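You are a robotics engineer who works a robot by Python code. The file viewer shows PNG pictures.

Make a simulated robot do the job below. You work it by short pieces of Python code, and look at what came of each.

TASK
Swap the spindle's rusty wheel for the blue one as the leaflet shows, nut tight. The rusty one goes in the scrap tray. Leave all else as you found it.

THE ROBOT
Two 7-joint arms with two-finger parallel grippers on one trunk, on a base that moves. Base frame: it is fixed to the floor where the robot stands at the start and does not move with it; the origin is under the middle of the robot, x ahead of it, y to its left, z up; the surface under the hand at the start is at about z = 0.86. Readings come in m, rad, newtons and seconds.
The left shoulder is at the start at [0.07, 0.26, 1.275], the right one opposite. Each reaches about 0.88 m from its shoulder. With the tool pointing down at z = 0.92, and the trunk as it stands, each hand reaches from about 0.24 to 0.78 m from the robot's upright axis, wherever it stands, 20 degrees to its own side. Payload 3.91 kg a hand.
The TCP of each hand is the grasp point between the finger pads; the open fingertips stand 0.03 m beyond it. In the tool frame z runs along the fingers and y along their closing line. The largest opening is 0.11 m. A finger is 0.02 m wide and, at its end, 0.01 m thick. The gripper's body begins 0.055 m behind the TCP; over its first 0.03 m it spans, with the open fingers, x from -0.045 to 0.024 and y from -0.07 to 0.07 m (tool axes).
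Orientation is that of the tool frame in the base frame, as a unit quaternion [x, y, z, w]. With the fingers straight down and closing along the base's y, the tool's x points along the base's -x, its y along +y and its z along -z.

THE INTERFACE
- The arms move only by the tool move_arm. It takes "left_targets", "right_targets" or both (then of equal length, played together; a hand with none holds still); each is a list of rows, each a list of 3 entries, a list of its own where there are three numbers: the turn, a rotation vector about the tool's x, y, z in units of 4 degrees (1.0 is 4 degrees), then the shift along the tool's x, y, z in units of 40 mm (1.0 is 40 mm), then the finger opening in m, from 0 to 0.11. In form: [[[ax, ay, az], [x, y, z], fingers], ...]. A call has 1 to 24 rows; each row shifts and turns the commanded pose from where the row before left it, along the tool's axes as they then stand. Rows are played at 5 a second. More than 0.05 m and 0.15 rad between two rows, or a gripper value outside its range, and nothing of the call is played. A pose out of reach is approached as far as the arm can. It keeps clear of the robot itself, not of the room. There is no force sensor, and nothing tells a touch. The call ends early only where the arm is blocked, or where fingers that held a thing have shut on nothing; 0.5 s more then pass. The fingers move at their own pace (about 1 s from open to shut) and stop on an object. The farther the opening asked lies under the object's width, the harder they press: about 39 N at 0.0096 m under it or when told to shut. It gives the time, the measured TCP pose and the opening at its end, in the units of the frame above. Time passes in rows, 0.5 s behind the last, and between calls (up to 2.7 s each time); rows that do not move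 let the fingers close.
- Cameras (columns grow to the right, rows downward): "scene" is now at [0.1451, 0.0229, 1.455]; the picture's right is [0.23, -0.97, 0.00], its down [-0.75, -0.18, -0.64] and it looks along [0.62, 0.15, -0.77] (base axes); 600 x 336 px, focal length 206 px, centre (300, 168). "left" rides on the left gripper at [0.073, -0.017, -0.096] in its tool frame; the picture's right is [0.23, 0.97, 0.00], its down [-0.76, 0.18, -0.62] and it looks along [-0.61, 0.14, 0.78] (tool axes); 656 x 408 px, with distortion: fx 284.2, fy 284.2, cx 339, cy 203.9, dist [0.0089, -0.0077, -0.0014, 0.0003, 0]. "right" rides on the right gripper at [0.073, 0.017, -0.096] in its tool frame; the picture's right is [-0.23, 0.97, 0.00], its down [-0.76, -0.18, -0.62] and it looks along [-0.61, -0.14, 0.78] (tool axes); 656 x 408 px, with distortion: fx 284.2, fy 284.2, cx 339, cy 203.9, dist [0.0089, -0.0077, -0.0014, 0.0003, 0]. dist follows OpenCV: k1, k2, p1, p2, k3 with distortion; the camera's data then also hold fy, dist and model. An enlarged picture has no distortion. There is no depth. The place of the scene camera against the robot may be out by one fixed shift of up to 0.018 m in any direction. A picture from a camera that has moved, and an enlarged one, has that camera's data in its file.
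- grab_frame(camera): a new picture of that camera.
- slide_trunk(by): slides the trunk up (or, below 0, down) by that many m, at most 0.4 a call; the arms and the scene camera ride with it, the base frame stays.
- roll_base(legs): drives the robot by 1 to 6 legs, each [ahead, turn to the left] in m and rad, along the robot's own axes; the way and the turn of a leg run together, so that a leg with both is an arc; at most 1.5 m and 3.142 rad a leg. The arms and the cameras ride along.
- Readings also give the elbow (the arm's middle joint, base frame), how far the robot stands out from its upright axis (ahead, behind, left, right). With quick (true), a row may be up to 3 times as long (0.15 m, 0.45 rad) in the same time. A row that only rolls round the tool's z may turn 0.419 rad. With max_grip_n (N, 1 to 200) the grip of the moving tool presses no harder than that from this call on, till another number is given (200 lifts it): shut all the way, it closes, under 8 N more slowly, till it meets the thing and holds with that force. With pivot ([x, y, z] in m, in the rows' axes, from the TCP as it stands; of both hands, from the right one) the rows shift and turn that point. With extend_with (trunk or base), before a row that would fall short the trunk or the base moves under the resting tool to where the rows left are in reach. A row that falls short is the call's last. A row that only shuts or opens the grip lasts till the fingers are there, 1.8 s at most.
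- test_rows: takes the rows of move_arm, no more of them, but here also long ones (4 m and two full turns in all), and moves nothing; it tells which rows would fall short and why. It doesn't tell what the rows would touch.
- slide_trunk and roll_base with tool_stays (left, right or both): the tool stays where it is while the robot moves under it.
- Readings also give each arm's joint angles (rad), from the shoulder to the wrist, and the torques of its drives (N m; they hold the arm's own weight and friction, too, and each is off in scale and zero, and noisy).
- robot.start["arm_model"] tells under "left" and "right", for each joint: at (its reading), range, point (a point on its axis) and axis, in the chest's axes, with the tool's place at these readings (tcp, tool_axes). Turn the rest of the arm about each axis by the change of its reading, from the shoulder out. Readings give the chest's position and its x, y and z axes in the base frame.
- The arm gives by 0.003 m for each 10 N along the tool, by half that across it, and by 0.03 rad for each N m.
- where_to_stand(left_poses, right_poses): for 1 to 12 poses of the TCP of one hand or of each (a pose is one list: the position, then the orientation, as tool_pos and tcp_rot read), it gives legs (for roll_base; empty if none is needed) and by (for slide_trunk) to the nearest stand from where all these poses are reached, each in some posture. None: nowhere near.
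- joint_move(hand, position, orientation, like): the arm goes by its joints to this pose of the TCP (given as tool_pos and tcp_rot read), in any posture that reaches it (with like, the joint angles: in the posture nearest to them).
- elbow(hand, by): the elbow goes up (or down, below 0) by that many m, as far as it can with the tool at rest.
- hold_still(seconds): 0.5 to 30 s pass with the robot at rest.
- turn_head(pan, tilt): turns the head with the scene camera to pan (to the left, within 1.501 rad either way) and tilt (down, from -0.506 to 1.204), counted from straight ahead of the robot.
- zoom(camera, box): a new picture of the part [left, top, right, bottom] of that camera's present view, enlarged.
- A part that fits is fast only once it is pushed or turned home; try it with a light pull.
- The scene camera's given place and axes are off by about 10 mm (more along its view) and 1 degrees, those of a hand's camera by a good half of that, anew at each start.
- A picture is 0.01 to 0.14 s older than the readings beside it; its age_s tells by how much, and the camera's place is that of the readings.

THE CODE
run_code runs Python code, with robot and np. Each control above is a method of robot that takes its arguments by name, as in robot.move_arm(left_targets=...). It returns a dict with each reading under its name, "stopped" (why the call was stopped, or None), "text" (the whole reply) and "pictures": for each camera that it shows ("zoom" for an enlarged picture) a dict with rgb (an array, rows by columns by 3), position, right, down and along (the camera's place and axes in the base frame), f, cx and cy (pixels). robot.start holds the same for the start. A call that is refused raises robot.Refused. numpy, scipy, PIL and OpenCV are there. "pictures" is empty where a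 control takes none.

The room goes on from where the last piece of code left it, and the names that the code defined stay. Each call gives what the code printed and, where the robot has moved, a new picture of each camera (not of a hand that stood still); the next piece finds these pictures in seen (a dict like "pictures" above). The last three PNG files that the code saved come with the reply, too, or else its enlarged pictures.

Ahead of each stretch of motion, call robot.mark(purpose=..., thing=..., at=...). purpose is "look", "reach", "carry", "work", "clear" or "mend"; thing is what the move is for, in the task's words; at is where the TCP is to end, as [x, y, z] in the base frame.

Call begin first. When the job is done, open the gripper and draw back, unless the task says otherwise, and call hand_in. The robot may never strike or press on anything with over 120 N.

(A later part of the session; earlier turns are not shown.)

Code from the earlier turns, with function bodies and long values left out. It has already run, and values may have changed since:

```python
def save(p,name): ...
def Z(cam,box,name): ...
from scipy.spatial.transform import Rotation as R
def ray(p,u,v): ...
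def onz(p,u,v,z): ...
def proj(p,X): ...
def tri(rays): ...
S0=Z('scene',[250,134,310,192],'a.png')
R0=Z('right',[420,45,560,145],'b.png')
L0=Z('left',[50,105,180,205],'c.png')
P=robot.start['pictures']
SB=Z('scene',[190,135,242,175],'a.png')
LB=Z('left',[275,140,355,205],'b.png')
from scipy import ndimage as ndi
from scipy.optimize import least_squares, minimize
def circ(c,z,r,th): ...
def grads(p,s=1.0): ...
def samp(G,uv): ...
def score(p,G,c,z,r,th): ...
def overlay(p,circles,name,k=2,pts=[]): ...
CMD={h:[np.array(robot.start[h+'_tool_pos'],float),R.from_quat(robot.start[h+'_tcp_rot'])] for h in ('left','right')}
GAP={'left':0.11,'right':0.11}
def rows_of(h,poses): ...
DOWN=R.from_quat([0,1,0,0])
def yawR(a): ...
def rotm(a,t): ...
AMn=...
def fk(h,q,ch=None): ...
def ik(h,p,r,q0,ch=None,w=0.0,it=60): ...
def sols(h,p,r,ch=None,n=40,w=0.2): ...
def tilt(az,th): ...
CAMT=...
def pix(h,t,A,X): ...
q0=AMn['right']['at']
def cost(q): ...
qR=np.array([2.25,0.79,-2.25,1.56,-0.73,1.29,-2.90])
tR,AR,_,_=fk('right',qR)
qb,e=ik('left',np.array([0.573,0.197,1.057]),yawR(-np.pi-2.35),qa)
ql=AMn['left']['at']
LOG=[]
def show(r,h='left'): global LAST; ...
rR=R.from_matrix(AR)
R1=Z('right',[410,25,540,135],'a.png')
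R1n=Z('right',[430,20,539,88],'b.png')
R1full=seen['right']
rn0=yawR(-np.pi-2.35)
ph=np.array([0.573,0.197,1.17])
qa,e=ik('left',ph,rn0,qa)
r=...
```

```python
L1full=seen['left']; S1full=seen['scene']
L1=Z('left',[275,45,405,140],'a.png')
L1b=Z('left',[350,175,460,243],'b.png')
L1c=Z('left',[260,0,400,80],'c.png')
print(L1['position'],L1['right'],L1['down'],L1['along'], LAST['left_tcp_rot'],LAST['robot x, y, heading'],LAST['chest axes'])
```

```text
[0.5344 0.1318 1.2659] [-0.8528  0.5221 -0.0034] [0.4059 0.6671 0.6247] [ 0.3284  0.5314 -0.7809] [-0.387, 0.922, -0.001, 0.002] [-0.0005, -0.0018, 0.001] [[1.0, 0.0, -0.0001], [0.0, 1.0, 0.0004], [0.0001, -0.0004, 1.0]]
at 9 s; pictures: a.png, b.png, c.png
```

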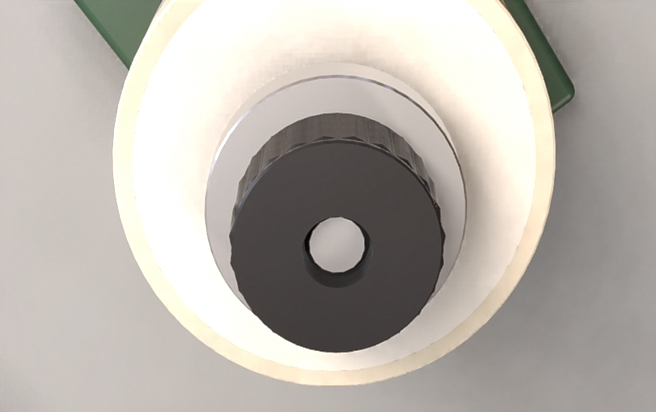

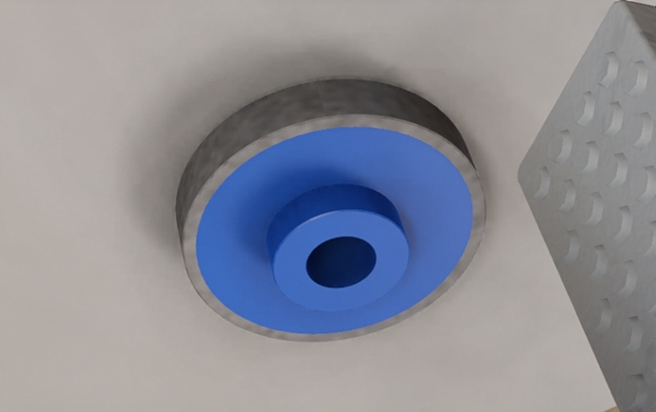

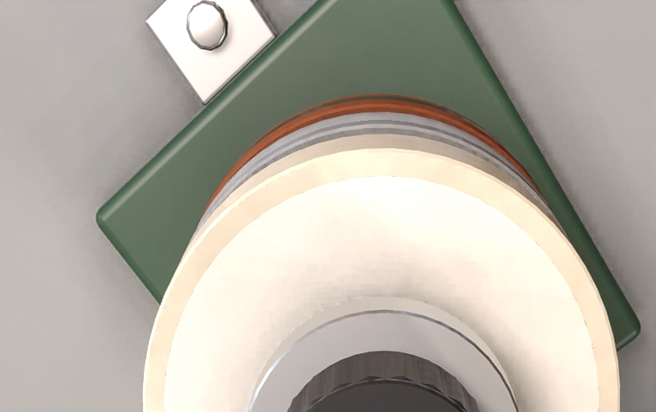

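```python
LF1=Z('left',[160,110,269,178],'a.png')
LF2=Z('left',[405,160,514,228],'b.png')
R2=robot.grab_frame(camera='right')['pictures']['right']; save(R2,'c.png')
```

```text
at 9 s; pictures: a.png, b.png, c.png
```

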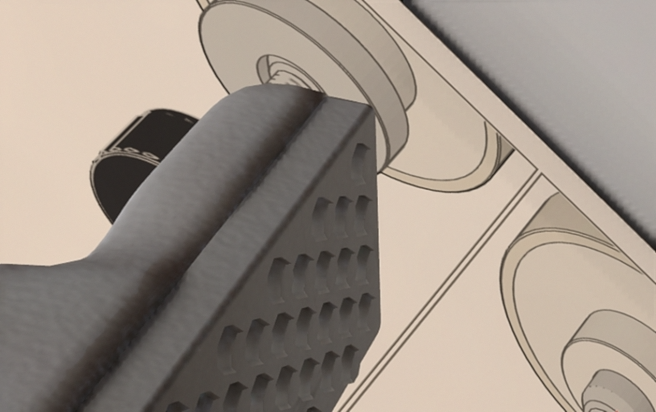

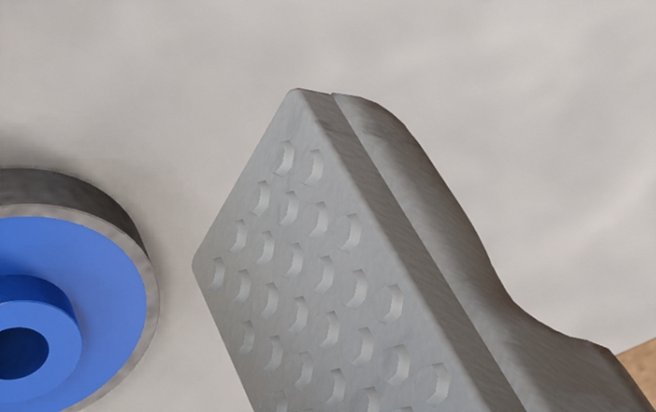

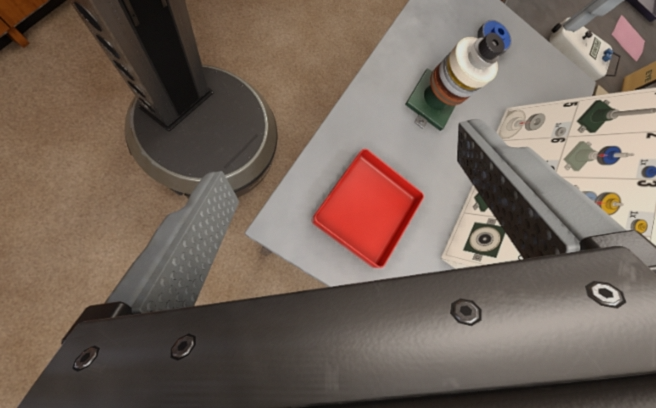

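```python
CAL={c:np.zeros(6) for c in ('left','right','scene')}
def camM(p): return R.from_matrix(np.array([p['right'],p['down'],p['along']]).T).as_matrix()
def cor(p,cam,x=None,extra=None):
    x=CAL[cam] if x is None else x
    if extra is not None: x=x+extra
    M=camM(p); q=dict(p); q['position']=np.array(p['position'])+M@x[:3]; M2=M@R.from_rotvec(x[3:]).as_matrix()
    q['right'],q['down'],q['along']=M2.T; return q
def intool(p,h='left'):
    q=dict(p); q['position']=CAMT[h][0]; q['right'],q['down'],q['along']=CAMT[h][1]; return q
CAMT['left']=(np.array([0.0727,-0.0171,-0.0956]),CAMT['left'][1])
OBS=[('nut','scene','s0',S0,285.5,49),('nut','right','r0',R0,441,319.5),('nut','left','l0',L0,189,332),('nut','right','r1',R1n,391.5,138.5),('nut','left','l1',L1,337.5,254),
('blue','scene','s0',SB,281,143),('blue','left','l0',LB,315,255),('blue','right','r1',R1n,426,72),('blue','left','l1',L1b,341,262),
('boltR','scene','s0',S0,408,255.5),('boltR','right','r0',R0,19,193),('boltR','right','r1',R1,129,359),('boltR','left','l1',L1c,206,26),
('boltL','scene','s0',S0,201,231),('boltL','right','r0',R0,405,61),
('tNL','scene','s0',P['scene'],149,203),('tNL','left','l0',P['left'],424.5,47),('tNL','left','l1',L1full,555.5,196),
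('tNR','scene','s0',P['scene'],418,238),('tNR','right','r0',P['right'],130,63),('tNR','right','r1',R1full,246.5,233),
('lBL','scene','s0',S0,191,44),('lBL','left','l0',P['left'],237,208),('lBL','left','l1',L1full,300.5,182),('lBL','right','r1',R1,447,312)]
FING=[(LF1,374,105,1,-1),(LF1,381,327,-1,-1),(LF2,294,86,1,1),(LF2,190,266,-1,1)]
def angres(p,u,v,X):
    o,d=ray(p,u,v); w=X-o; w=w/np.linalg.norm(w); e=w-d; return np.array([e@p['right'],e@p['down'],e@p['along']])
def BA(usef=True):
    names=sorted({o[0] for o in OBS}); views=sorted({o[2] for o in OBS}); cams=['left','right','scene']
    X0=[tri([ray(o[3],o[4],o[5]) for o in OBS if o[0]==n])[0] for n in names]
    x0=np.r_[np.zeros(18),np.zeros(6*len(views)),np.ravel(X0),0.01,0.03]
    def f(x):
        C=dict(zip(cams,x[:18].reshape(3,6))); V=dict(zip(views,x[18:18+6*len(views)].reshape(-1,6))); X=dict(zip(names,x[18+6*len(views):-2].reshape(-1,3)))
        res=[C['left']/np.r_[[.004]*3,[.007]*3],C['right']/np.r_[[.004]*3,[.007]*3],C['scene']/np.r_[[.012]*3,[.014]*3],[(x[-2]-0.01)/0.002,(x[-1]-0.03)/0.001]]
        for v in V.values(): res.append(v/np.r_[[.0005]*3,[.001]*3])
        for n,c,vw,p,u,v in OBS: res.append(angres(cor(p,c,C[c],V[vw]),u,v,X[n])*p['f']/1.2)
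        if usef:
            for p,u,v,sx,sy in FING: res.append(angres(cor(intool(p),'left',C['left']),u,v,np.array([sx*x[-2],sy*0.055,x[-1]]))*p['f']/4)
        return np.concatenate(res)
    s=least_squares(f,x0,x_scale=0.001); x=s.x; cov=np.sqrt(np.diag(np.linalg.inv(s.jac.T@s.jac)))
    print('cost',s.cost,'fing',x[-2:])
    for i,c in enumerate(cams): CAL[c]=x[6*i:6*i+6]; print(c,CAL[c],cov[6*i:6*i+6])
    k=18+6*len(views)
    for i,v in enumerate(views): print(v,x[18+6*i:24+6*i])
    for i,n in enumerate(names): print(n,x[k+3*i:k+3*i+3],cov[k+3*i:k+3*i+3])
    return dict(zip(names,x[k:-2].reshape(-1,3)))
for p,u,v,sx,sy in FING: print(onz(intool(p),u,v,0.03))
PT=BA(False);PT=BA(True)
```

```text
[ 0.0072 -0.0576  0.03  ]
[-0.013  -0.0575  0.03  ]
[0.008  0.0593 0.03  ]
[-0.0124  0.0592  0.03  ]
cost 11.428290174179212 fing [0.01 0.03]
left [ 0.0006 -0.0038  0.0027 -0.0018  0.0054  0.0064] [0.0015 0.0018 0.0027 0.0039 0.0031 0.0028]
right [-0.0022 -0.0016  0.0019  0.0039  0.0105 -0.0019] [0.0024 0.0021 0.0029 0.0037 0.0037 0.0034]
scene [-0.0126 -0.0156 -0.0174 -0.0098  0.0135 -0.0143] [0.0039 0.0039 0.0044 0.0055 0.0049 0.0045]
l0 [-0.     -0.     -0.     -0.0001 -0.0001  0.0002]
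l1 [ 0.     -0.      0.0001  0.0001  0.0002 -0.    ]
r0 [-0.      0.      0.0001 -0.0002  0.     -0.0002]
r1 [-0.     -0.0001 -0.0001  0.0002  0.0002  0.0001]
s0 [-0.     -0.     -0.     -0.      0.0001 -0.0001]
blue [0.6041 0.4794 0.8869] [0.0015 0.0013 0.0024]
boltL [0.5599 0.2635 0.8733] [0.002  0.0021 0.0039]
boltR [0.5775 0.1317 0.8677] [0.0017 0.0018 0.002 ]
lBL [0.7308 0.3347 0.8601] [0.0019 0.0019 0.0026]
nut [0.5714 0.2    1.0379] [0.0015 0.0016 0.0016]
tNL [0.3606 0.6013 0.853 ] [0.0027 0.0032 0.0055]
tNR [ 0.448  -0.2719  0.8629] [0.0029 0.003  0.0046]
cost 13.638647271510695 fing [0.0096 0.0297]
left [-0.0015 -0.0034  0.0067 -0.003   0.0071  0.006 ] [0.0004 0.0008 0.0008 0.0035 0.0025 0.002 ]
right [-0.0003 -0.0005  0.005   0.0048  0.0115 -0.002 ] [0.0018 0.0015 0.0023 0.003  0.0035 0.0032]
scene [-0.0135 -0.0172 -0.0126 -0.0102  0.0136 -0.013 ] [0.0032 0.0037 0.0033 0.0054 0.0046 0.0042]
l0 [ 0.0001  0.0001  0.0001 -0.0003  0.0001  0.0001]
l1 [ 0.0002 -0.0002 -0.0001  0.0002  0.0002  0.0001]
r0 [-0.0001  0.      0.0002 -0.0002 -0.0001 -0.0001]
r1 [ 0.0001 -0.     -0.0001  0.0003  0.0003  0.0001]
s0 [-0.     -0.     -0.     -0.0001  0.0001 -0.0001]
blue [0.6061 0.4791 0.8868] [0.001  0.001  0.0019]
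boltL [0.5621 0.2644 0.873 ] [0.0017 0.0017 0.0037]
boltR [0.5802 0.1333 0.8661] [0.001  0.001  0.0016]
lBL [0.7327 0.3353 0.8595] [0.0016 0.0016 0.0023]
nut [0.5739 0.201  1.0366] [0.0006 0.0007 0.0011]
tNL [0.3638 0.5998 0.8535] [0.0021 0.003  0.005 ]
tNR [ 0.4508 -0.27    0.8613] [0.0025 0.0028 0.0044]
at 9 s; pictures: none, as the robot has not moved
```

```python
def play(poses,h='left',quiet=False,**kw):
    r=None
    n=len(poses); k=int(np.ceil(n/24)); sz=int(np.ceil(n/k))
    for i in range(0,n,sz):
        ch=poses[i:i+sz]
        r=robot.move_arm(**{h+'_targets':rows_of(h,ch)},**kw)
        CMD[h]=[np.array(ch[-1][0],float),ch[-1][1]]; GAP[h]=ch[-1][2]
        show(r,h)
        if r['stopped'] or 'short' in r['text']:
            print(r['text']); raise RuntimeError('stopped')
    return r
def ease(n):
    t=np.arange(1,n+1)/n
    return t if n<3 else 0.5*t+0.5*(3*t*t-2*t**3)
def line(a,b,v=0.04,w=0.115,n=None):
    # a,b = (pos,rot,gap); v, w: mean step per row
    pa,pb=np.array(a[0],float),np.array(b[0],float); rv=(a[1].inv()*b[1]).as_rotvec()
    n=n or max(1,int(np.ceil(max(np.linalg.norm(pb-pa)/min(v,0.039),np.linalg.norm(rv)/w))))
    return [(pa+(pb-pa)*s,a[1]*R.from_rotvec(rv*s),a[2]+(b[2]-a[2])*s) for s in ease(n)]
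def cur(h='left'): return (CMD[h][0].copy(),CMD[h][1],GAP[h])
def mark(purpose,thing,at): robot.mark(purpose=purpose,thing=thing,at=[float(x) for x in at])
AX=np.array([0.5739,0.201])
pg=np.r_[AX,1.054]
mark('reach','nut',pg)
r=play(line(cur(),(pg,rn0,0.066),v=0.022))
L2=Z('left',[250,110,430,250],'a.png'); R3=Z('right',[430,10,539,78],'b.png')
```

```text
t 10.5 stop None pos [0.5732 0.1996 1.0534] err mm [-0.7 -1.4 -0.6] rot err [0.0048 0.0042 0.0032] gap 0.066
   q [1.981, 0.333, -2.189, 1.588, -1.093, 0.38, -2.693] tau [21.6, 1.26, 7.24, -3.57, -0.05, 0.25, 0.05] chest [0.0002, -0.0, 1.2747]
at 11 s; pictures: scene, left, a.png, b.png
```

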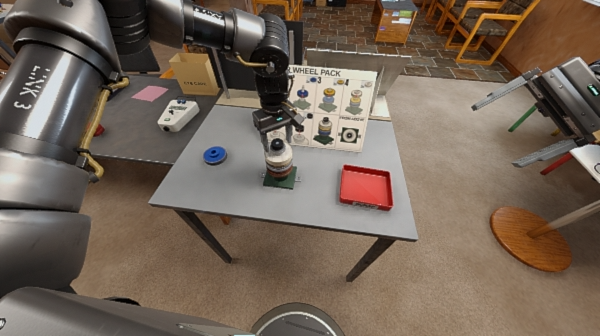

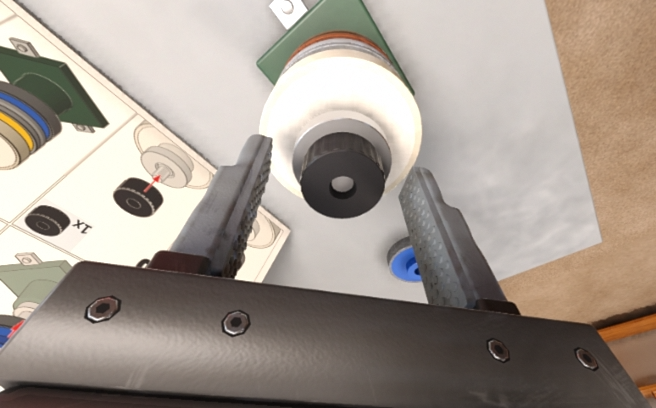

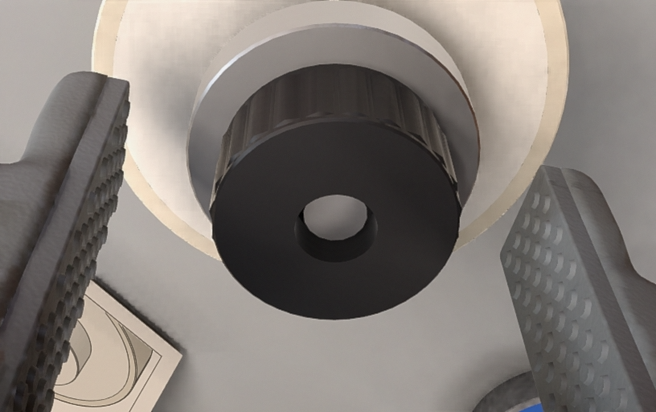

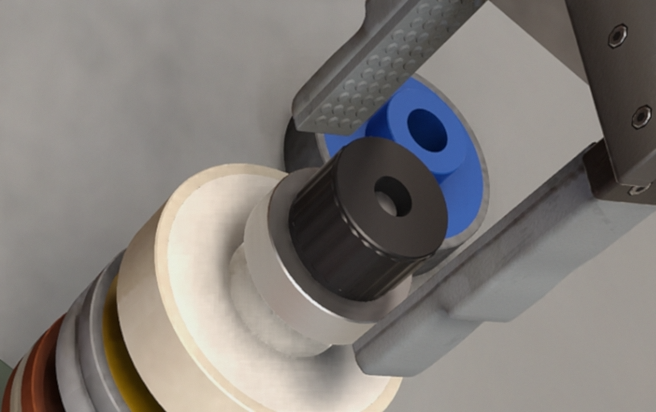

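```python
OBS+=[('nut','left','l2',L2,335.5,229),('boltR','left','l2',seen['left'],287,8),('tNL','left','l2',seen['left'],601,242),('lBL','left','l2',seen['left'],291,232)]
L2full=seen['left']
PT=BA(True)
def edges(p,c,z,r,th,win=6,s=1.0,sign=0):
    G=grads(p,s); uv=proj(p,circ(c,z,r,th)); n=proj(p,circ(c,z,r*1.01,th))-uv
    t=proj(p,circ(c,z,r,th+1e-3))-uv; t/=np.linalg.norm(t,axis=1)[:,None]; nn=np.stack([t[:,1],-t[:,0]],1); nn*=np.sign((nn*n).sum(1))[:,None]
    d=np.arange(-win,win+.01,0.25); Q=uv[:,None]+nn[:,None]*d[None,:,None]
    g=samp(G[0],Q)*nn[:,None,0:1]+samp(G[1],Q)*nn[:,None,1:2]
    m=np.linalg.norm(g,axis=2) if sign==0 else np.maximum(sign*g.sum(2),0)/1.7
    k=m.argmax(1); i=np.arange(len(th)); H,W=p['rgb'].shape[:2]; q=Q[i,k]
    ok=(m[i,k]>1.5)&(k>0)&(k<len(d)-1)&(q[:,0]>3)&(q[:,0]<W-4)&(q[:,1]>3)&(q[:,1]<H-4)
    return q[ok]
def onzs(p,E,z):
    d=np.outer((E[:,0]-p['cx'])/p['f'],p['right'])+np.outer((E[:,1]-p['cy'])/p['f'],p['down'])+p['along']; o=np.array(p['position'])
    return o+d*((z-o[2])/d[:,2])[:,None]
def fitc(p,c,z,r,fix='z',arc=(-np.pi,np.pi),wins=(12,6,3),sign=0):
    c=np.array(c[:2],float); a=np.arctan2(p['position'][1]-c[1],p['position'][0]-c[0]); th=a+np.linspace(arc[0],arc[1],160)
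    for w in wins:
        E=edges(p,c,z,r,th,w,sign=sign)
        def f(x):
            zz,rr=(z,x[2]) if fix=='z' else ((x[2],r) if fix=='r' else (z,r))
            return (np.linalg.norm(onzs(p,E,zz)[:,:2]-x[:2],axis=1)-rr)*1e3
        s=least_squares(f,np.r_[c,r if fix=='z' else z],loss='cauchy',f_scale=0.05*w,x_scale=1e-3); c=s.x[:2]
        if fix=='z': r=s.x[2]
        elif fix=='r': z=s.x[2]
    return c,round(float(z),5),round(float(r),5),int((np.abs(s.fun)<0.2).sum())
zn=PT['nut'][2]
for nm,p in (('L1',L1),('L2',L2)):
    q=cor(p,'left')
    print(nm,'nut far',fitc(q,PT['nut'],zn,0.0185,arc=(1.3,5.0)),'hole',fitc(q,PT['nut'],zn,0.0062,wins=(5,3)))
    print('  washer',fitc(q,PT['nut'],zn-0.018,0.025,fix='r',arc=(-1.8,1.8),wins=(6,3)),'wheel',fitc(q,PT['nut'],zn-0.043,0.045,fix='r',arc=(1,5.3)))
overlay(cor(L2,'left'),[(PT['nut'],zn,0.0185),(PT['nut'],zn-0.018,0.019),(PT['nut'],zn-0.018,0.025),(PT['nut'],zn-0.028,0.025),(PT['nut'],zn-0.043,0.045)],'a.png')
overlay(cor(R1,'right'),[(PT['nut'],zn,0.0185),(PT['nut'],zn-0.018,0.025),(PT['nut'],zn-0.028,0.025)]+[(PT['nut'],zn-d,0.045) for d in (0.043,0.059,0.073,0.089,0.103,0.119)],'b.png')
```

```text
cost 16.295794247083137 fing [0.0096 0.0298]
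left [-0.0017 -0.0037  0.0067 -0.0045  0.008   0.0059] [0.0004 0.0007 0.0008 0.0029 0.0023 0.0019]
right [ 0.0002 -0.0001  0.0058  0.0059  0.0132 -0.0033] [0.0018 0.0015 0.0022 0.0029 0.0032 0.0032]
scene [-0.013  -0.0165 -0.0119 -0.0085  0.0119 -0.0128] [0.0031 0.0036 0.0033 0.0052 0.0045 0.004 ]
l0 [ 0.0001  0.0001  0.     -0.0004  0.0001  0.0001]
l1 [ 0.0003  0.0002  0.     -0.0002  0.0004  0.0001]
l2 [-0.0002 -0.0004 -0.0001  0.0005 -0.0001  0.    ]
r0 [-0.      0.0001  0.0002 -0.0003  0.0001 -0.    ]
r1 [ 0.     -0.0001 -0.0001  0.0004  0.0002 -0.0001]
s0 [-0.     -0.     -0.     -0.      0.0001 -0.0001]
blue [0.6059 0.4794 0.8881] [0.0009 0.001  0.0016]
boltL [0.5619 0.2648 0.8743] [0.0016 0.0016 0.0035]
boltR [0.5805 0.1343 0.8665] [0.0008 0.0008 0.0016]
lBL [0.7326 0.3363 0.8608] [0.0014 0.0015 0.0022]
nut [0.574  0.2016 1.037 ] [0.0005 0.0006 0.001 ]
tNL [0.3644 0.5996 0.8558] [0.0018 0.0026 0.0035]
tNR [ 0.4519 -0.269   0.8609] [0.0024 0.0027 0.0044]
L1 nut far (array([0.574 , 0.2006]), 1.03696, 0.01906, 153) hole (array([0.5742, 0.201 ]), 1.03696, 0.00615, 88)
  washer (array([0.5745, 0.2012]), 1.01583, 0.025, 126) wheel (array([0.5741, 0.2007]), 0.99585, 0.045, 160)
L2 nut far (array([0.5739, 0.2019]), 1.03696, 0.01893, 153) hole (array([0.5741, 0.2022]), 1.03696, 0.00633, 121)
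  washer (array([0.5742, 0.2028]), 1.01709, 0.025, 113) wheel (array([0.5741, 0.2021]), 0.99587, 0.045, 88)
at 11 s; pictures: a.png, b.png
```

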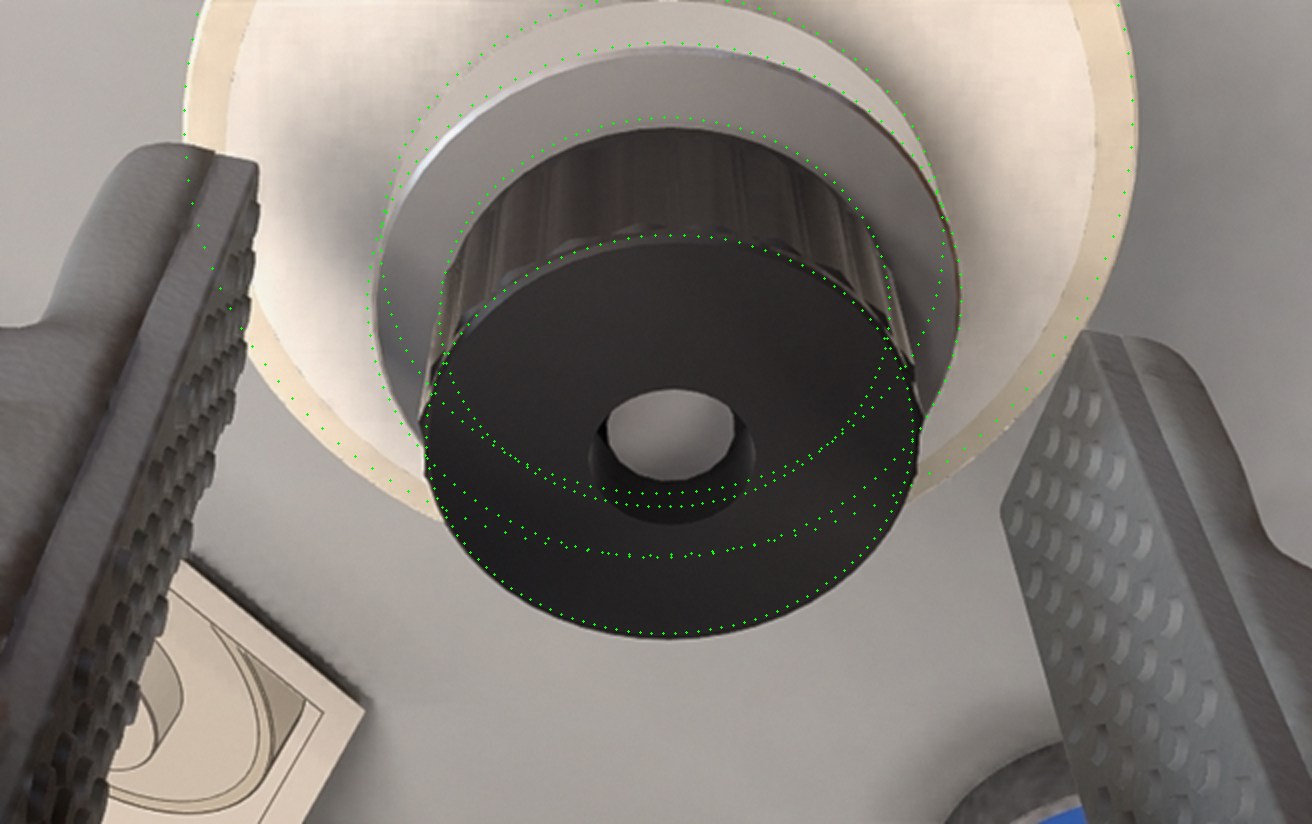

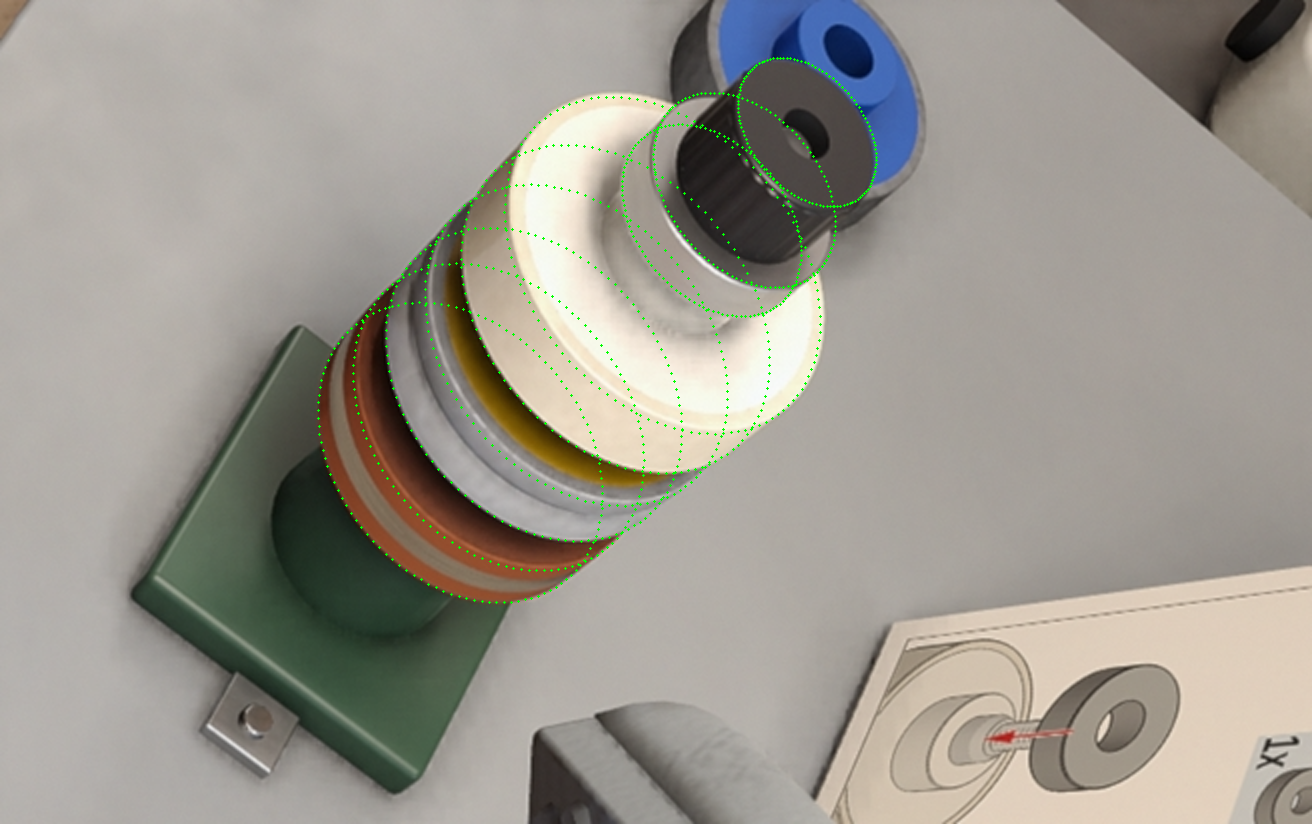

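```python
def toolpose(p,h='left'):
    c,M=CAMT[h]; A=camM(p)@R.from_matrix(M).as_matrix(); return np.array(p['position'])-A@c,A
t,A=toolpose(L2); print('tcp by cam',t,'nut in tool',A.T@(np.array([0.574,0.202,1.037])-t))
AX=np.array([0.5741,0.2016])
mark('work','nut',np.r_[AX,1.055])
pg=np.r_[AX,1.0525]
r=play([(pg,rn0,0.05),(pg,rn0,0.0)])
L3=Z('left',[250,110,430,250],'a.png')
YAW=-np.pi-2.35
def turn(y0,y1,z0,z1,g,step=0.33,c=None):
    c=AX if c is None else c
    n=int(np.ceil(abs(y1-y0)/step)); return [(np.r_[c,z0+(z1-z0)*s],yawR(y0+(y1-y0)*s),g) for s in ease(n)]
ps=turn(YAW,YAW+5.5,1.0525,1.0555,0.0)
print(robot.test_rows(left_targets=rows_of('left',ps))['text'])
try:
    r=play(ps); YAW+=5.5
except robot.Refused as e: print('refused',e)
L4=Z('left',[250,110,430,250],'b.png'); R4=Z('right',[430,10,539,78],'c.png')
```

```text
tcp by cam [0.5741 0.2005 1.0533] nut in tool [-0.0009  0.0011  0.0163]
t 11.3 stop None pos [0.5746 0.201  1.0521] err mm [ 0.5 -0.6 -0.4] rot err [0.0048 0.0042 0.0032] gap 0.0362
   q [1.981, 0.333, -2.192, 1.583, -1.093, 0.38, -2.698] tau [21.81, 0.67, 6.81, -3.64, 0.16, 0.03, 0.06] chest [0.0001, 0.0003, 1.2747]
every row is in reach
t 15.1 stop None pos [0.5742 0.202  1.0545] err mm [ 0.1  0.4 -1. ] rot err [-0.002   0.002   0.0036] gap 0.0359
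   q [1.885, 0.382, -1.995, 1.553, -1.271, 0.297, 2.737] tau [23.86, 2.27, 7.98, -4.34, -0.53, 0.08, 0.11] chest [-0.0002, -0.0003, 1.275]
at 15 s; pictures: scene, left, a.png, b.png, c.png
```

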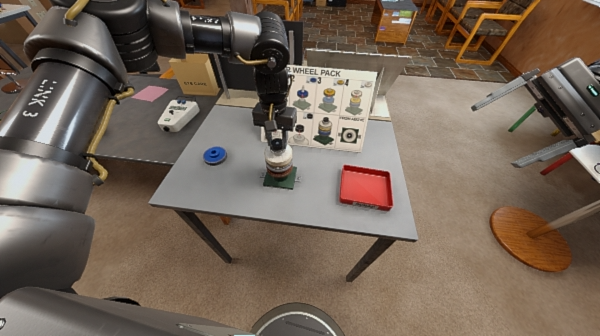

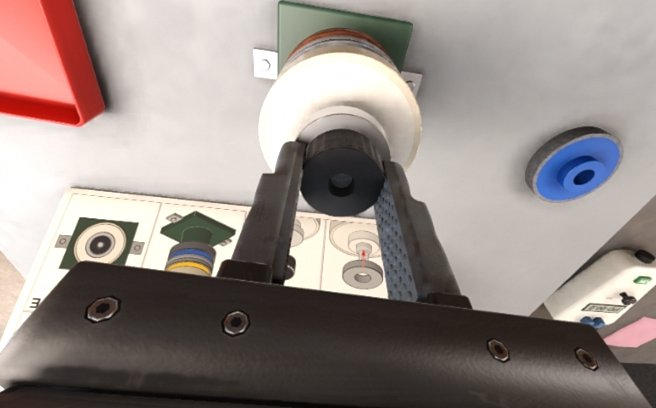

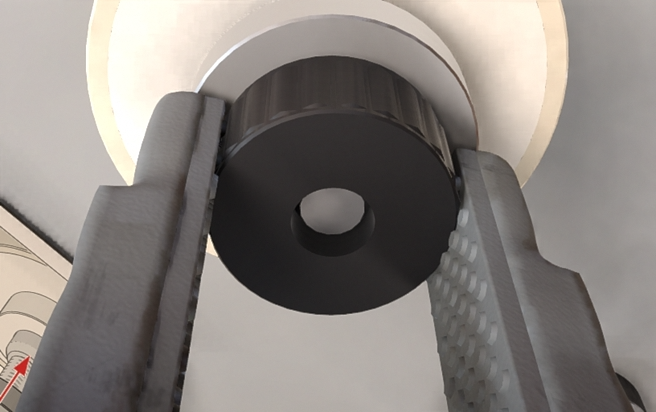

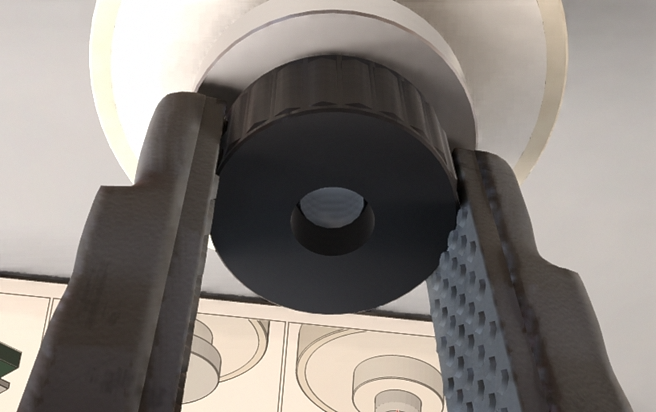

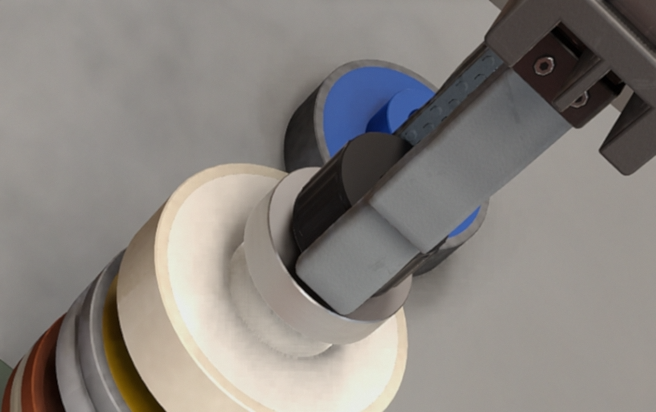

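```python
def vert(p):
    # left camera picture in an ideal upright tool frame: TCP at the origin, z up
    q=cor(intool(p),'left'); D=DOWN.as_matrix(); q=dict(q)
    for k in('position','right','down','along'): q[k]=D@q[k]
    return q
def nutmeas(p,dz=0.006):
    q=vert(p)
    n=fitc(q,[0,0],-0.0155,0.019,fix='r',arc=(1.7,4.6)); n2=fitc(q,[0,0],-0.0155,0.019,fix='z',arc=(1.7,4.6))
    h=fitc(q,n2[0],-0.0155,0.0063,wins=(5,3))
    G=grads(q); a=np.arctan2(q['position'][1],q['position'][0]); th=a+np.pi+np.linspace(-0.8,0.8,30)
    ds=np.arange(0.002,0.017,0.00005); sc=[score(q,G,h[0],-0.0155-d,0.0053,th) for d in ds]
    w=fitc(q,n2[0],-0.057-(dz-0.006),0.045,fix='r',arc=(1,5.3))
    print('nut',n,n2,'hole',h,'\n   stud depth',ds[np.argmax(ndi.gaussian_filter1d(sc,3))],'wheel',w)
nutmeas(L3);nutmeas(L4,0.0075)
for p in (R3,R4):
    q=cor(p,'right'); G=grads(q); a=np.arctan2(q['position'][1]-AX[1],q['position'][0]-AX[0])
    if p is R3: cR=fitc(q,AX,1.037,0.019,arc=(1.6,4.7)); print(cR)
    zs=np.arange(1.033,1.043,0.00005)
    for arc in ((-2.6,-1.7),(1.7,2.6)):
        sc=[score(q,G,cR[0],z,cR[2],a+np.linspace(*arc,30)) for z in zs]; print(zs[np.argmax(ndi.gaussian_filter1d(sc,3))],max(sc))
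L4z=Z('left',[288,135,397,203],'a.png'); S4=Z('scene',[250,125,306,181],'b.png')
```

```text
nut (array([0.0001, 0.0003]), -0.01674, 0.019, 147) (array([-0.0007,  0.0001]), -0.0155, 0.01876, 147) hole (array([-0.0004,  0.0002]), -0.0155, 0.00632, 130) 
   stud depth 0.004500000000000007 wheel (array([-0.0005, -0.0001]), -0.0568, 0.045, 76)
nut (array([0.0001, 0.0003]), -0.01688, 0.019, 125) (array([-0.0008,  0.0001]), -0.0155, 0.01873, 124) hole (array([-0.0006,  0.0002]), -0.0155, 0.00634, 138) 
   stud depth 0.00605000000000001 wheel (array([-0.0004,  0.0001]), -0.05868, 0.045, 63)
(array([0.5732, 0.2005]), 1.037, 0.01893, 154)
1.0370000000000084 3.8206080860627147
1.0369500000000083 3.872983346207418
1.0384500000000114 3.58363125874601
1.0395000000000136 1.6659964432978598
at 15 s; pictures: a.png, b.png
```

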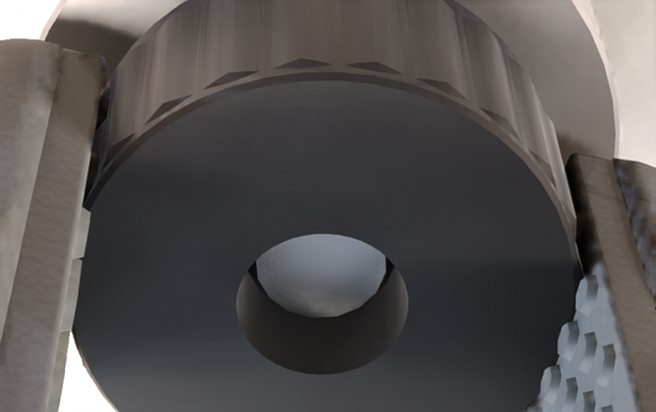

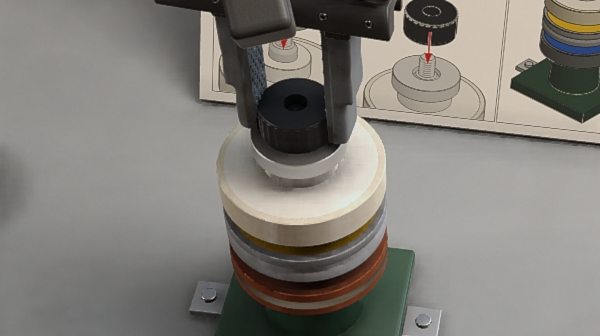

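```python
PITCH=0.00175; TURNED=5.5; YLO,YHI=-5.6,0.15
def spin(y0,y1,z0,z1,g,c=None,mx=0.41):
    c=AX if c is None else c
    n=int(np.ceil(abs(y1-y0)/mx+1)); w=np.ones(n); w[0]=w[-1]=0.5; s=np.cumsum(w)/w.sum()
    return [(np.r_[c,z0+(z1-z0)*k],yawR(y0+(y1-y0)*k),g) for k in s]
def rise(p):
    q=vert(p); G=grads(q); a=np.arctan2(q['position'][1],q['position'][0])
    n=fitc(q,[0,0],-0.0165,0.019,fix='r',arc=(1.7,4.6))
    zs=np.arange(-0.072,-0.054,0.0001)
    w=fitc(q,[-0.0004,0],-0.057-TURNED/2/np.pi*PITCH,0.045,fix='r',arc=(1,5.3))
    zw=np.arange(-0.05,-0.033,0.00005); sc=[score(q,G,n[0],z,0.0247,a+np.linspace(-1,1,40)) for z in zw]
    print('nut',n,'wheel',w,'nut-wheel mm',round((n[1]-w[1])*1e3,2),'nut-washer mm',round((n[1]-zw[np.argmax(ndi.gaussian_filter1d(sc,6))])*1e3,2))
def loosen():
    global YAW,TURNED
    z=1.0525+TURNED/2/np.pi*PITCH; c=cur()
    mark('work','nut',np.r_[AX,z+0.004])
    play([(np.r_[AX,z],c[1],0.0),(np.r_[AX,z],c[1],0.052)]+spin(YAW,YLO,z,z,0.052)+[(np.r_[AX,z],yawR(YLO),0.0)])
    play(spin(YLO,YHI,z,z+0.004,0.0)); YAW=YHI; TURNED+=YHI-YLO
    p=Z('left',[250,110,430,250],'a.png'); pr=Z('right',[430,10,539,78],'b.png'); print('turned',TURNED,'expected rise',TURNED/2/np.pi*PITCH); rise(p); return p,pr
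rise(L3);rise(L4)
L5,R5=loosen()
```

```text
nut (array([0.0001, 0.0003]), -0.01669, 0.019, 145) wheel (array([-0.0004, -0.0001]), -0.05686, 0.045, 75) nut-wheel mm 40.17 nut-washer mm 18.16
nut (array([0.0001, 0.0003]), -0.01684, 0.019, 126) wheel (array([-0.0005,  0.0001]), -0.05861, 0.045, 64) nut-wheel mm 41.77 nut-washer mm 21.71
t 20.0 stop None pos [0.573  0.2009 1.0541] err mm [-1.1 -0.7  0.1] rot err [ 0.0026 -0.0012  0.0002] gap 0.0366
   q [2.032, 0.304, -2.295, 1.604, -0.983, 0.419, -2.765] tau [21.15, 0.06, 7.33, -4.3, 0.64, 0.24, 0.03] chest [0.0001, 0.0004, 1.274]
t 23.7 stop None pos [0.5749 0.2005 1.0546] err mm [ 0.8 -1.1 -3.4] rot err [ 0.0001 -0.002  -0.0018] gap 0.0366
   q [1.878, 0.386, -1.972, 1.552, -1.293, 0.288, 2.868] tau [25.06, 0.32, 9.22, -4.84, -0.18, -0.05, 0.12] chest [0.0006, 0.0001, 1.2735]
turned 11.25 expected rise 0.0031333629421216895
nut (array([0.0001, 0.0003]), -0.01666, 0.019, 118) wheel (array([-0.0008, -0.    ]), -0.05991, 0.045, 62) nut-wheel mm 43.25 nut-washer mm 23.44
at 24 s; pictures: scene, left, a.png, b.png
```

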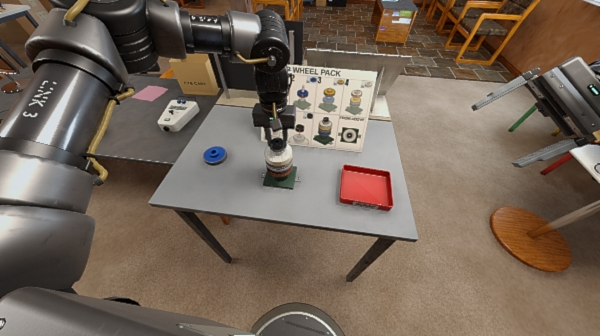

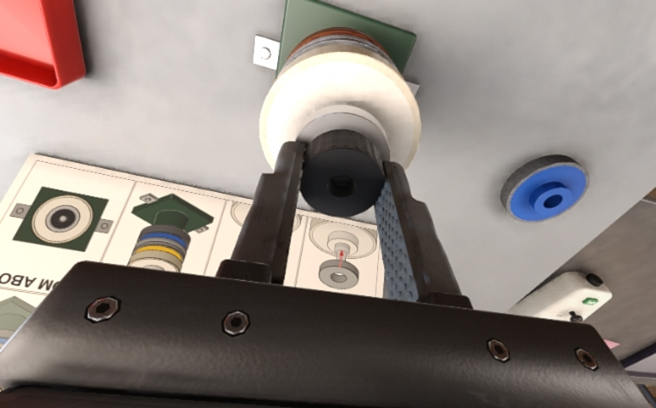

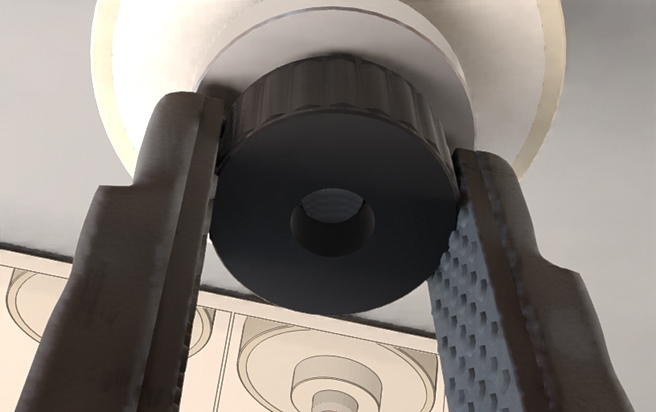

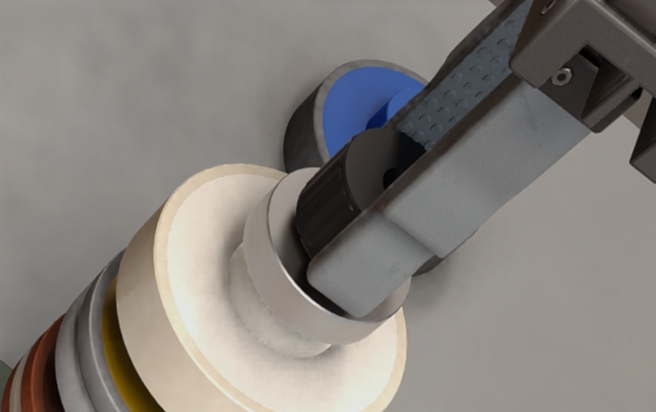

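```python
L6,R6=loosen()
```

```text
t 28.9 stop None pos [0.5734 0.202  1.0552] err mm [-0.7  0.4 -0.4] rot err [ 0.0038  0.0013 -0.0024] gap 0.0366
   q [2.028, 0.309, -2.276, 1.602, -1.005, 0.417, -2.775] tau [21.4, 0.52, 6.44, -3.89, 0.12, 0.13, 0.04] chest [0.0003, 0.0001, 1.2741]
t 32.5 stop None pos [0.5737 0.2016 1.0585] err mm [-0.4  0.  -1.1] rot err [ 0.0043 -0.0037  0.0022] gap 0.0366
   q [1.888, 0.382, -1.984, 1.555, -1.285, 0.297, 2.876] tau [25.4, 1.42, 8.84, -4.81, -0.16, -0.11, 0.14] chest [0.0009, 0.0001, 1.2735]
turned 17.0 expected rise 0.004734859556983886
nut (array([0.0003, 0.0003]), -0.01737, 0.019, 125) wheel (array([-0.0005, -0.0001]), -0.06218, 0.045, 58) nut-wheel mm 44.81 nut-washer mm 25.08
at 33 s; pictures: scene, a.png, b.png
```

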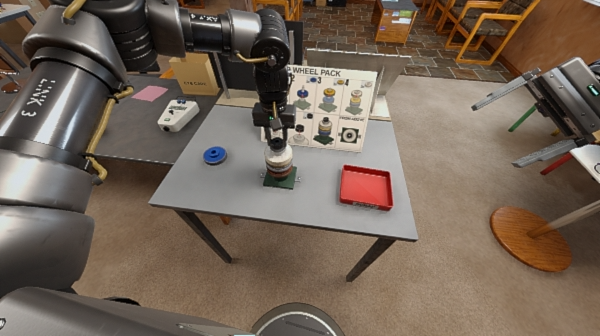

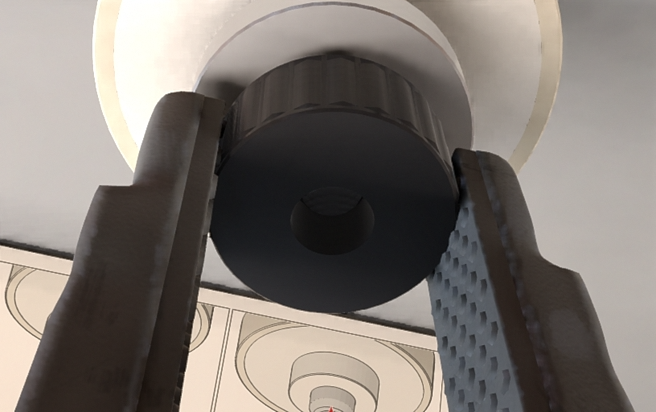

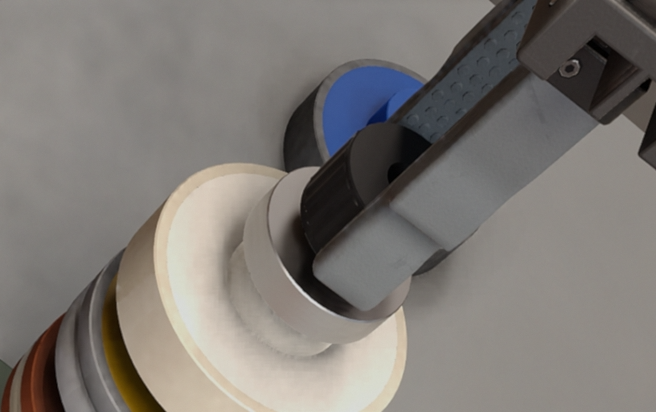

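```python
L7,R7=loosen()
```

```text
t 37.7 stop None pos [0.5733 0.2021 1.0584] err mm [-0.8  0.5  1.2] rot err [-0.0005 -0.0044  0.0002] gap 0.0366
   q [2.035, 0.311, -2.281, 1.607, -0.998, 0.419, -2.77] tau [21.36, 0.27, 6.49, -3.95, 0.0, 0.23, 0.02] chest [0.0007, -0.0012, 1.273]
t 41.4 stop None pos [0.574  0.1999 1.0587] err mm [-0.1 -1.7 -2.5] rot err [-0.002  -0.0001  0.0062] gap 0.0366
   q [1.89, 0.386, -1.977, 1.553, -1.29, 0.3, 2.876] tau [24.92, 1.38, 8.58, -4.4, -0.02, -0.12, 0.01] chest [0.0014, 0.0014, 1.2742]
turned 22.75 expected rise 0.006336356171846083
nut (array([0.0006, 0.0003]), -0.01741, 0.019, 124) wheel (array([-0.0003,  0.0001]), -0.06376, 0.045, 61) nut-wheel mm 46.35 nut-washer mm 25.09
at 41 s; pictures: scene, a.png, b.png
```

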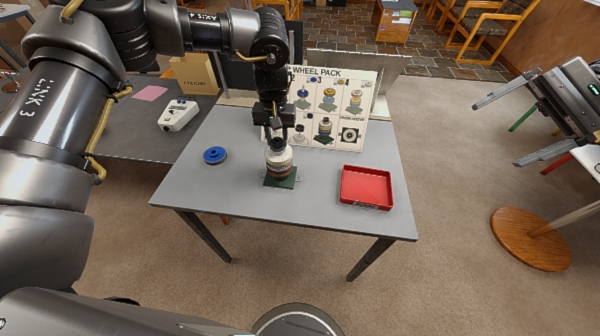

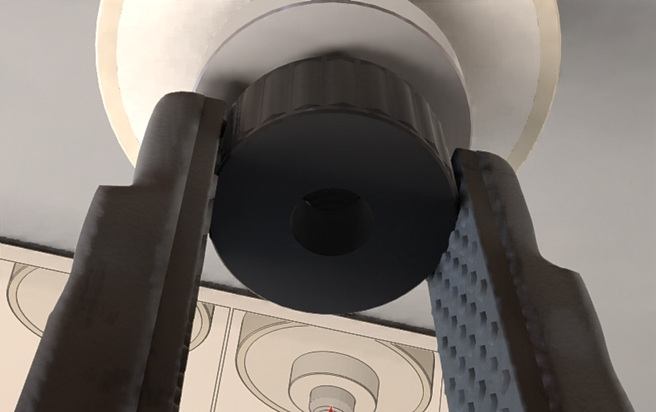

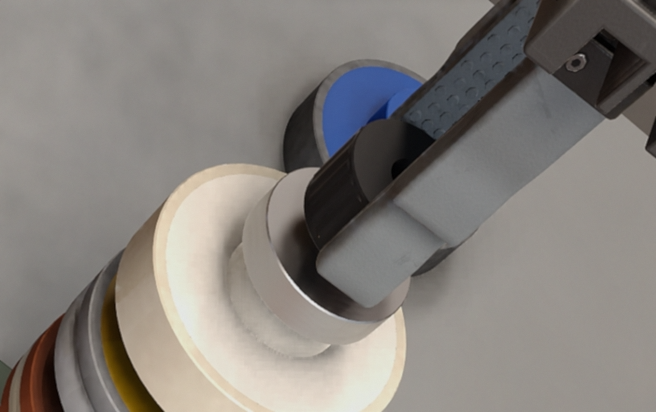

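```python
L8,R8=loosen()
```

```text
t 46.4 stop None pos [0.5737 0.2019 1.0609] err mm [-0.4  0.3  2.1] rot err [ 0.0026 -0.0012 -0.0024] gap 0.0366
   q [2.039, 0.311, -2.279, 1.606, -1.002, 0.422, -2.773] tau [21.73, 0.28, 6.04, -4.23, -0.03, 0.12, 0.1] chest [-0.0009, -0.0005, 1.2751]
t 50.0 stop None pos [0.5753 0.2013 1.0646] err mm [ 1.2 -0.3  1.8] rot err [-0.0038 -0.0023  0.0022] gap 0.0366
   q [1.897, 0.384, -1.977, 1.546, -1.295, 0.309, 2.868] tau [21.7, 0.18, 7.44, -3.39, -0.09, 0.13, 0.12] chest [-0.0008, -0.0004, 1.2747]
turned 28.5 expected rise 0.00793785278670828
nut (array([-0.0001,  0.0002]), -0.01809, 0.019, 141) wheel (array([-0.0012,  0.0001]), -0.06886, 0.045, 54) nut-wheel mm 50.77 nut-washer mm 30.16
at 50 s; pictures: scene, left, a.png, b.png
```

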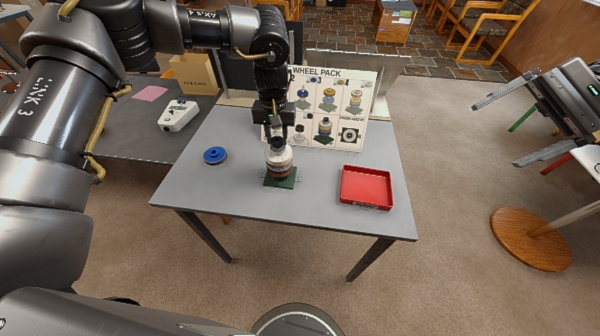

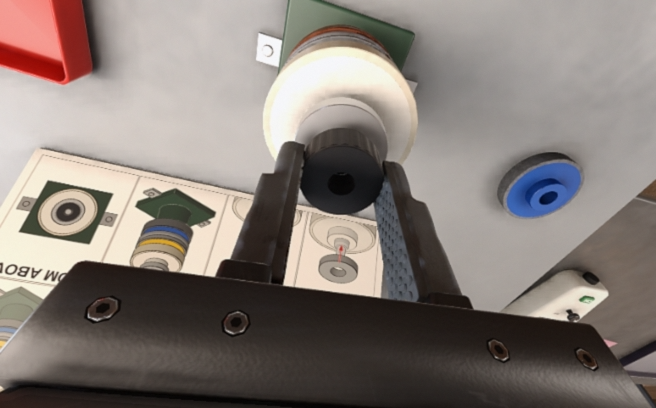

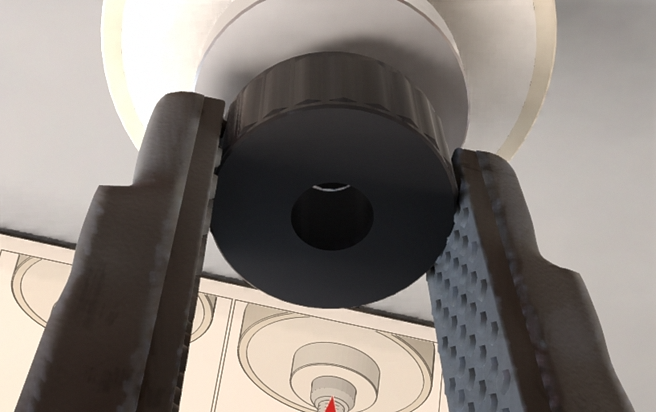

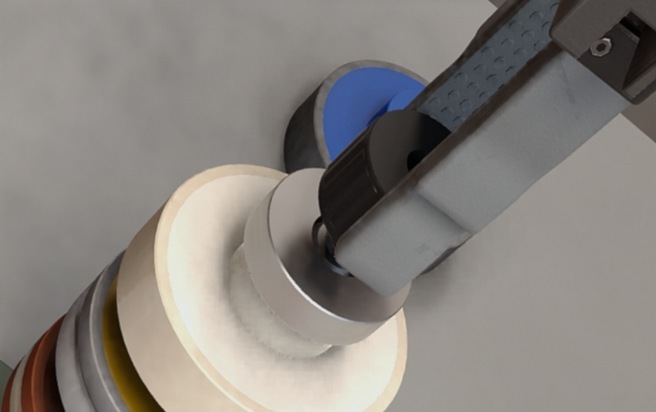

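```python
from scipy.spatial.transform import Slerp
def path(wps,vmax=0.235,wmax=0.68,acc=0.45,start=None):
    # wps: (pos, rot, gap, corner radius, speed on the leg that leads here)
    s0=cur() if start is None else start
    W=[(s0[0],s0[1],s0[2],0,vmax)]+[(np.array(w[0],float),w[1],w[2],w[3],w[4] if len(w)>4 else vmax) for w in wps]
    Pn=np.array([w[0] for w in W]); Ls=np.linalg.norm(np.diff(Pn,axis=0),axis=1); S=np.r_[0,np.cumsum(Ls)]
    s=np.linspace(0,S[-1],1500); X=np.stack([np.interp(s,S,Pn[:,k]) for k in range(3)],1); U=np.interp(s,S,np.arange(len(W)))
    for i in range(1,len(W)-1):
        rr=W[i][3]
        if rr<=0: continue
        a=min(rr,Ls[i-1]*(1 if W[i-1][3]==0 else 0.5)); b=min(rr,Ls[i]*(1 if W[i+1][3]==0 else 0.5))
        A=Pn[i]+(Pn[i-1]-Pn[i])*a/Ls[i-1]; B=Pn[i]+(Pn[i+1]-Pn[i])*b/Ls[i]
        m=(s>S[i]-a)&(s<S[i]+b); t=((s[m]-S[i]+a)/(a+b))[:,None]; X[m]=(1-t)**2*A+2*t*(1-t)*Pn[i]+t*t*B
    sl=Slerp(np.arange(len(W)),R.concatenate([w[1] for w in W])); Rs=sl(U)
    dx=np.linalg.norm(np.diff(X,axis=0),axis=1)+1e-9; da=(Rs[:-1].inv()*Rs[1:]).magnitude()+1e-9
    vl=np.array([min(vmax,W[min(int(u)+1,len(W)-1)][4]) for u in U[:-1]]); v=np.minimum(vl,wmax*dx/da); v[0]=min(v[0],0.02); v[-1]=min(v[-1],0.015)
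    for i in range(1,len(v)): v[i]=min(v[i],np.sqrt(v[i-1]**2+2*acc*dx[i]))
    for i in range(len(v)-2,-1,-1): v[i]=min(v[i],np.sqrt(v[i+1]**2+2*acc*dx[i]))
    T=np.r_[0,np.cumsum(dx/v)]; n=int(np.ceil(T[-1]/0.2)); out=[]
    for t in np.arange(1,n+1)/n*T[-1]:
        u=min(np.interp(t,T,U),len(W)-1)
        out.append((np.array([np.interp(t,T,X[:,k]) for k in range(3)]),sl(u),float(np.interp(u,np.arange(len(W)),[w[2] for w in W]))))
    return out
def test(ps):
    for i in range(0,len(ps),24):
        pre=[ps[k] for k in range(0,i,6)]+([ps[i-1]] if i else [])
    sub=ps if len(ps)<=24 else ps[::-1][::2][::-1]
    t=robot.test_rows(left_targets=rows_of('left',sub))['text']; print(len(ps),'rows:',t)
    assert 'every row' in t
CMD['left'][0]=CMD['left'][0]+[0,0,0.0015]
ZT=0.859
NUT=np.array([0.45,0.29]); rN=yawR(-0.6)
c=cur()
ps=path([(np.r_[AX,1.078],c[1],0,0,0.05),(np.r_[AX,1.105],c[1],0,0.027),(np.r_[NUT,1.10],yawR(-0.3),0,0.06),(np.r_[NUT,0.93],rN,0,0),(np.r_[NUT,0.9],rN,0,0,0.06)])
test(ps)
mark('carry','nut',np.r_[NUT,0.896])
r=play(ps)
N1=Z('left',[250,110,430,250],'a.png'); R9=Z('right',[430,10,539,78],'b.png')
u,v=proj(cor(seen['scene'],'scene'),np.r_[NUT,0.87]); S9=Z('scene',[u-30,v-28,u+30,v+28],'c.png')
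```

```text
13 rows: every row is in reach
t 53.1 stop None pos [0.4508 0.2899 0.9   ] err mm [ 0.8 -0.1  0. ] rot err [ 0.0031  0.0032 -0.0011] gap 0.0366
   q [1.651, 0.682, -2.145, 1.972, -1.065, -0.134, 2.206] tau [17.09, 0.62, 6.61, -0.31, 0.0, 0.16, 0.07] chest [-0.0008, -0.0005, 1.275]
at 53 s; pictures: scene, left, a.png, b.png, c.png
```

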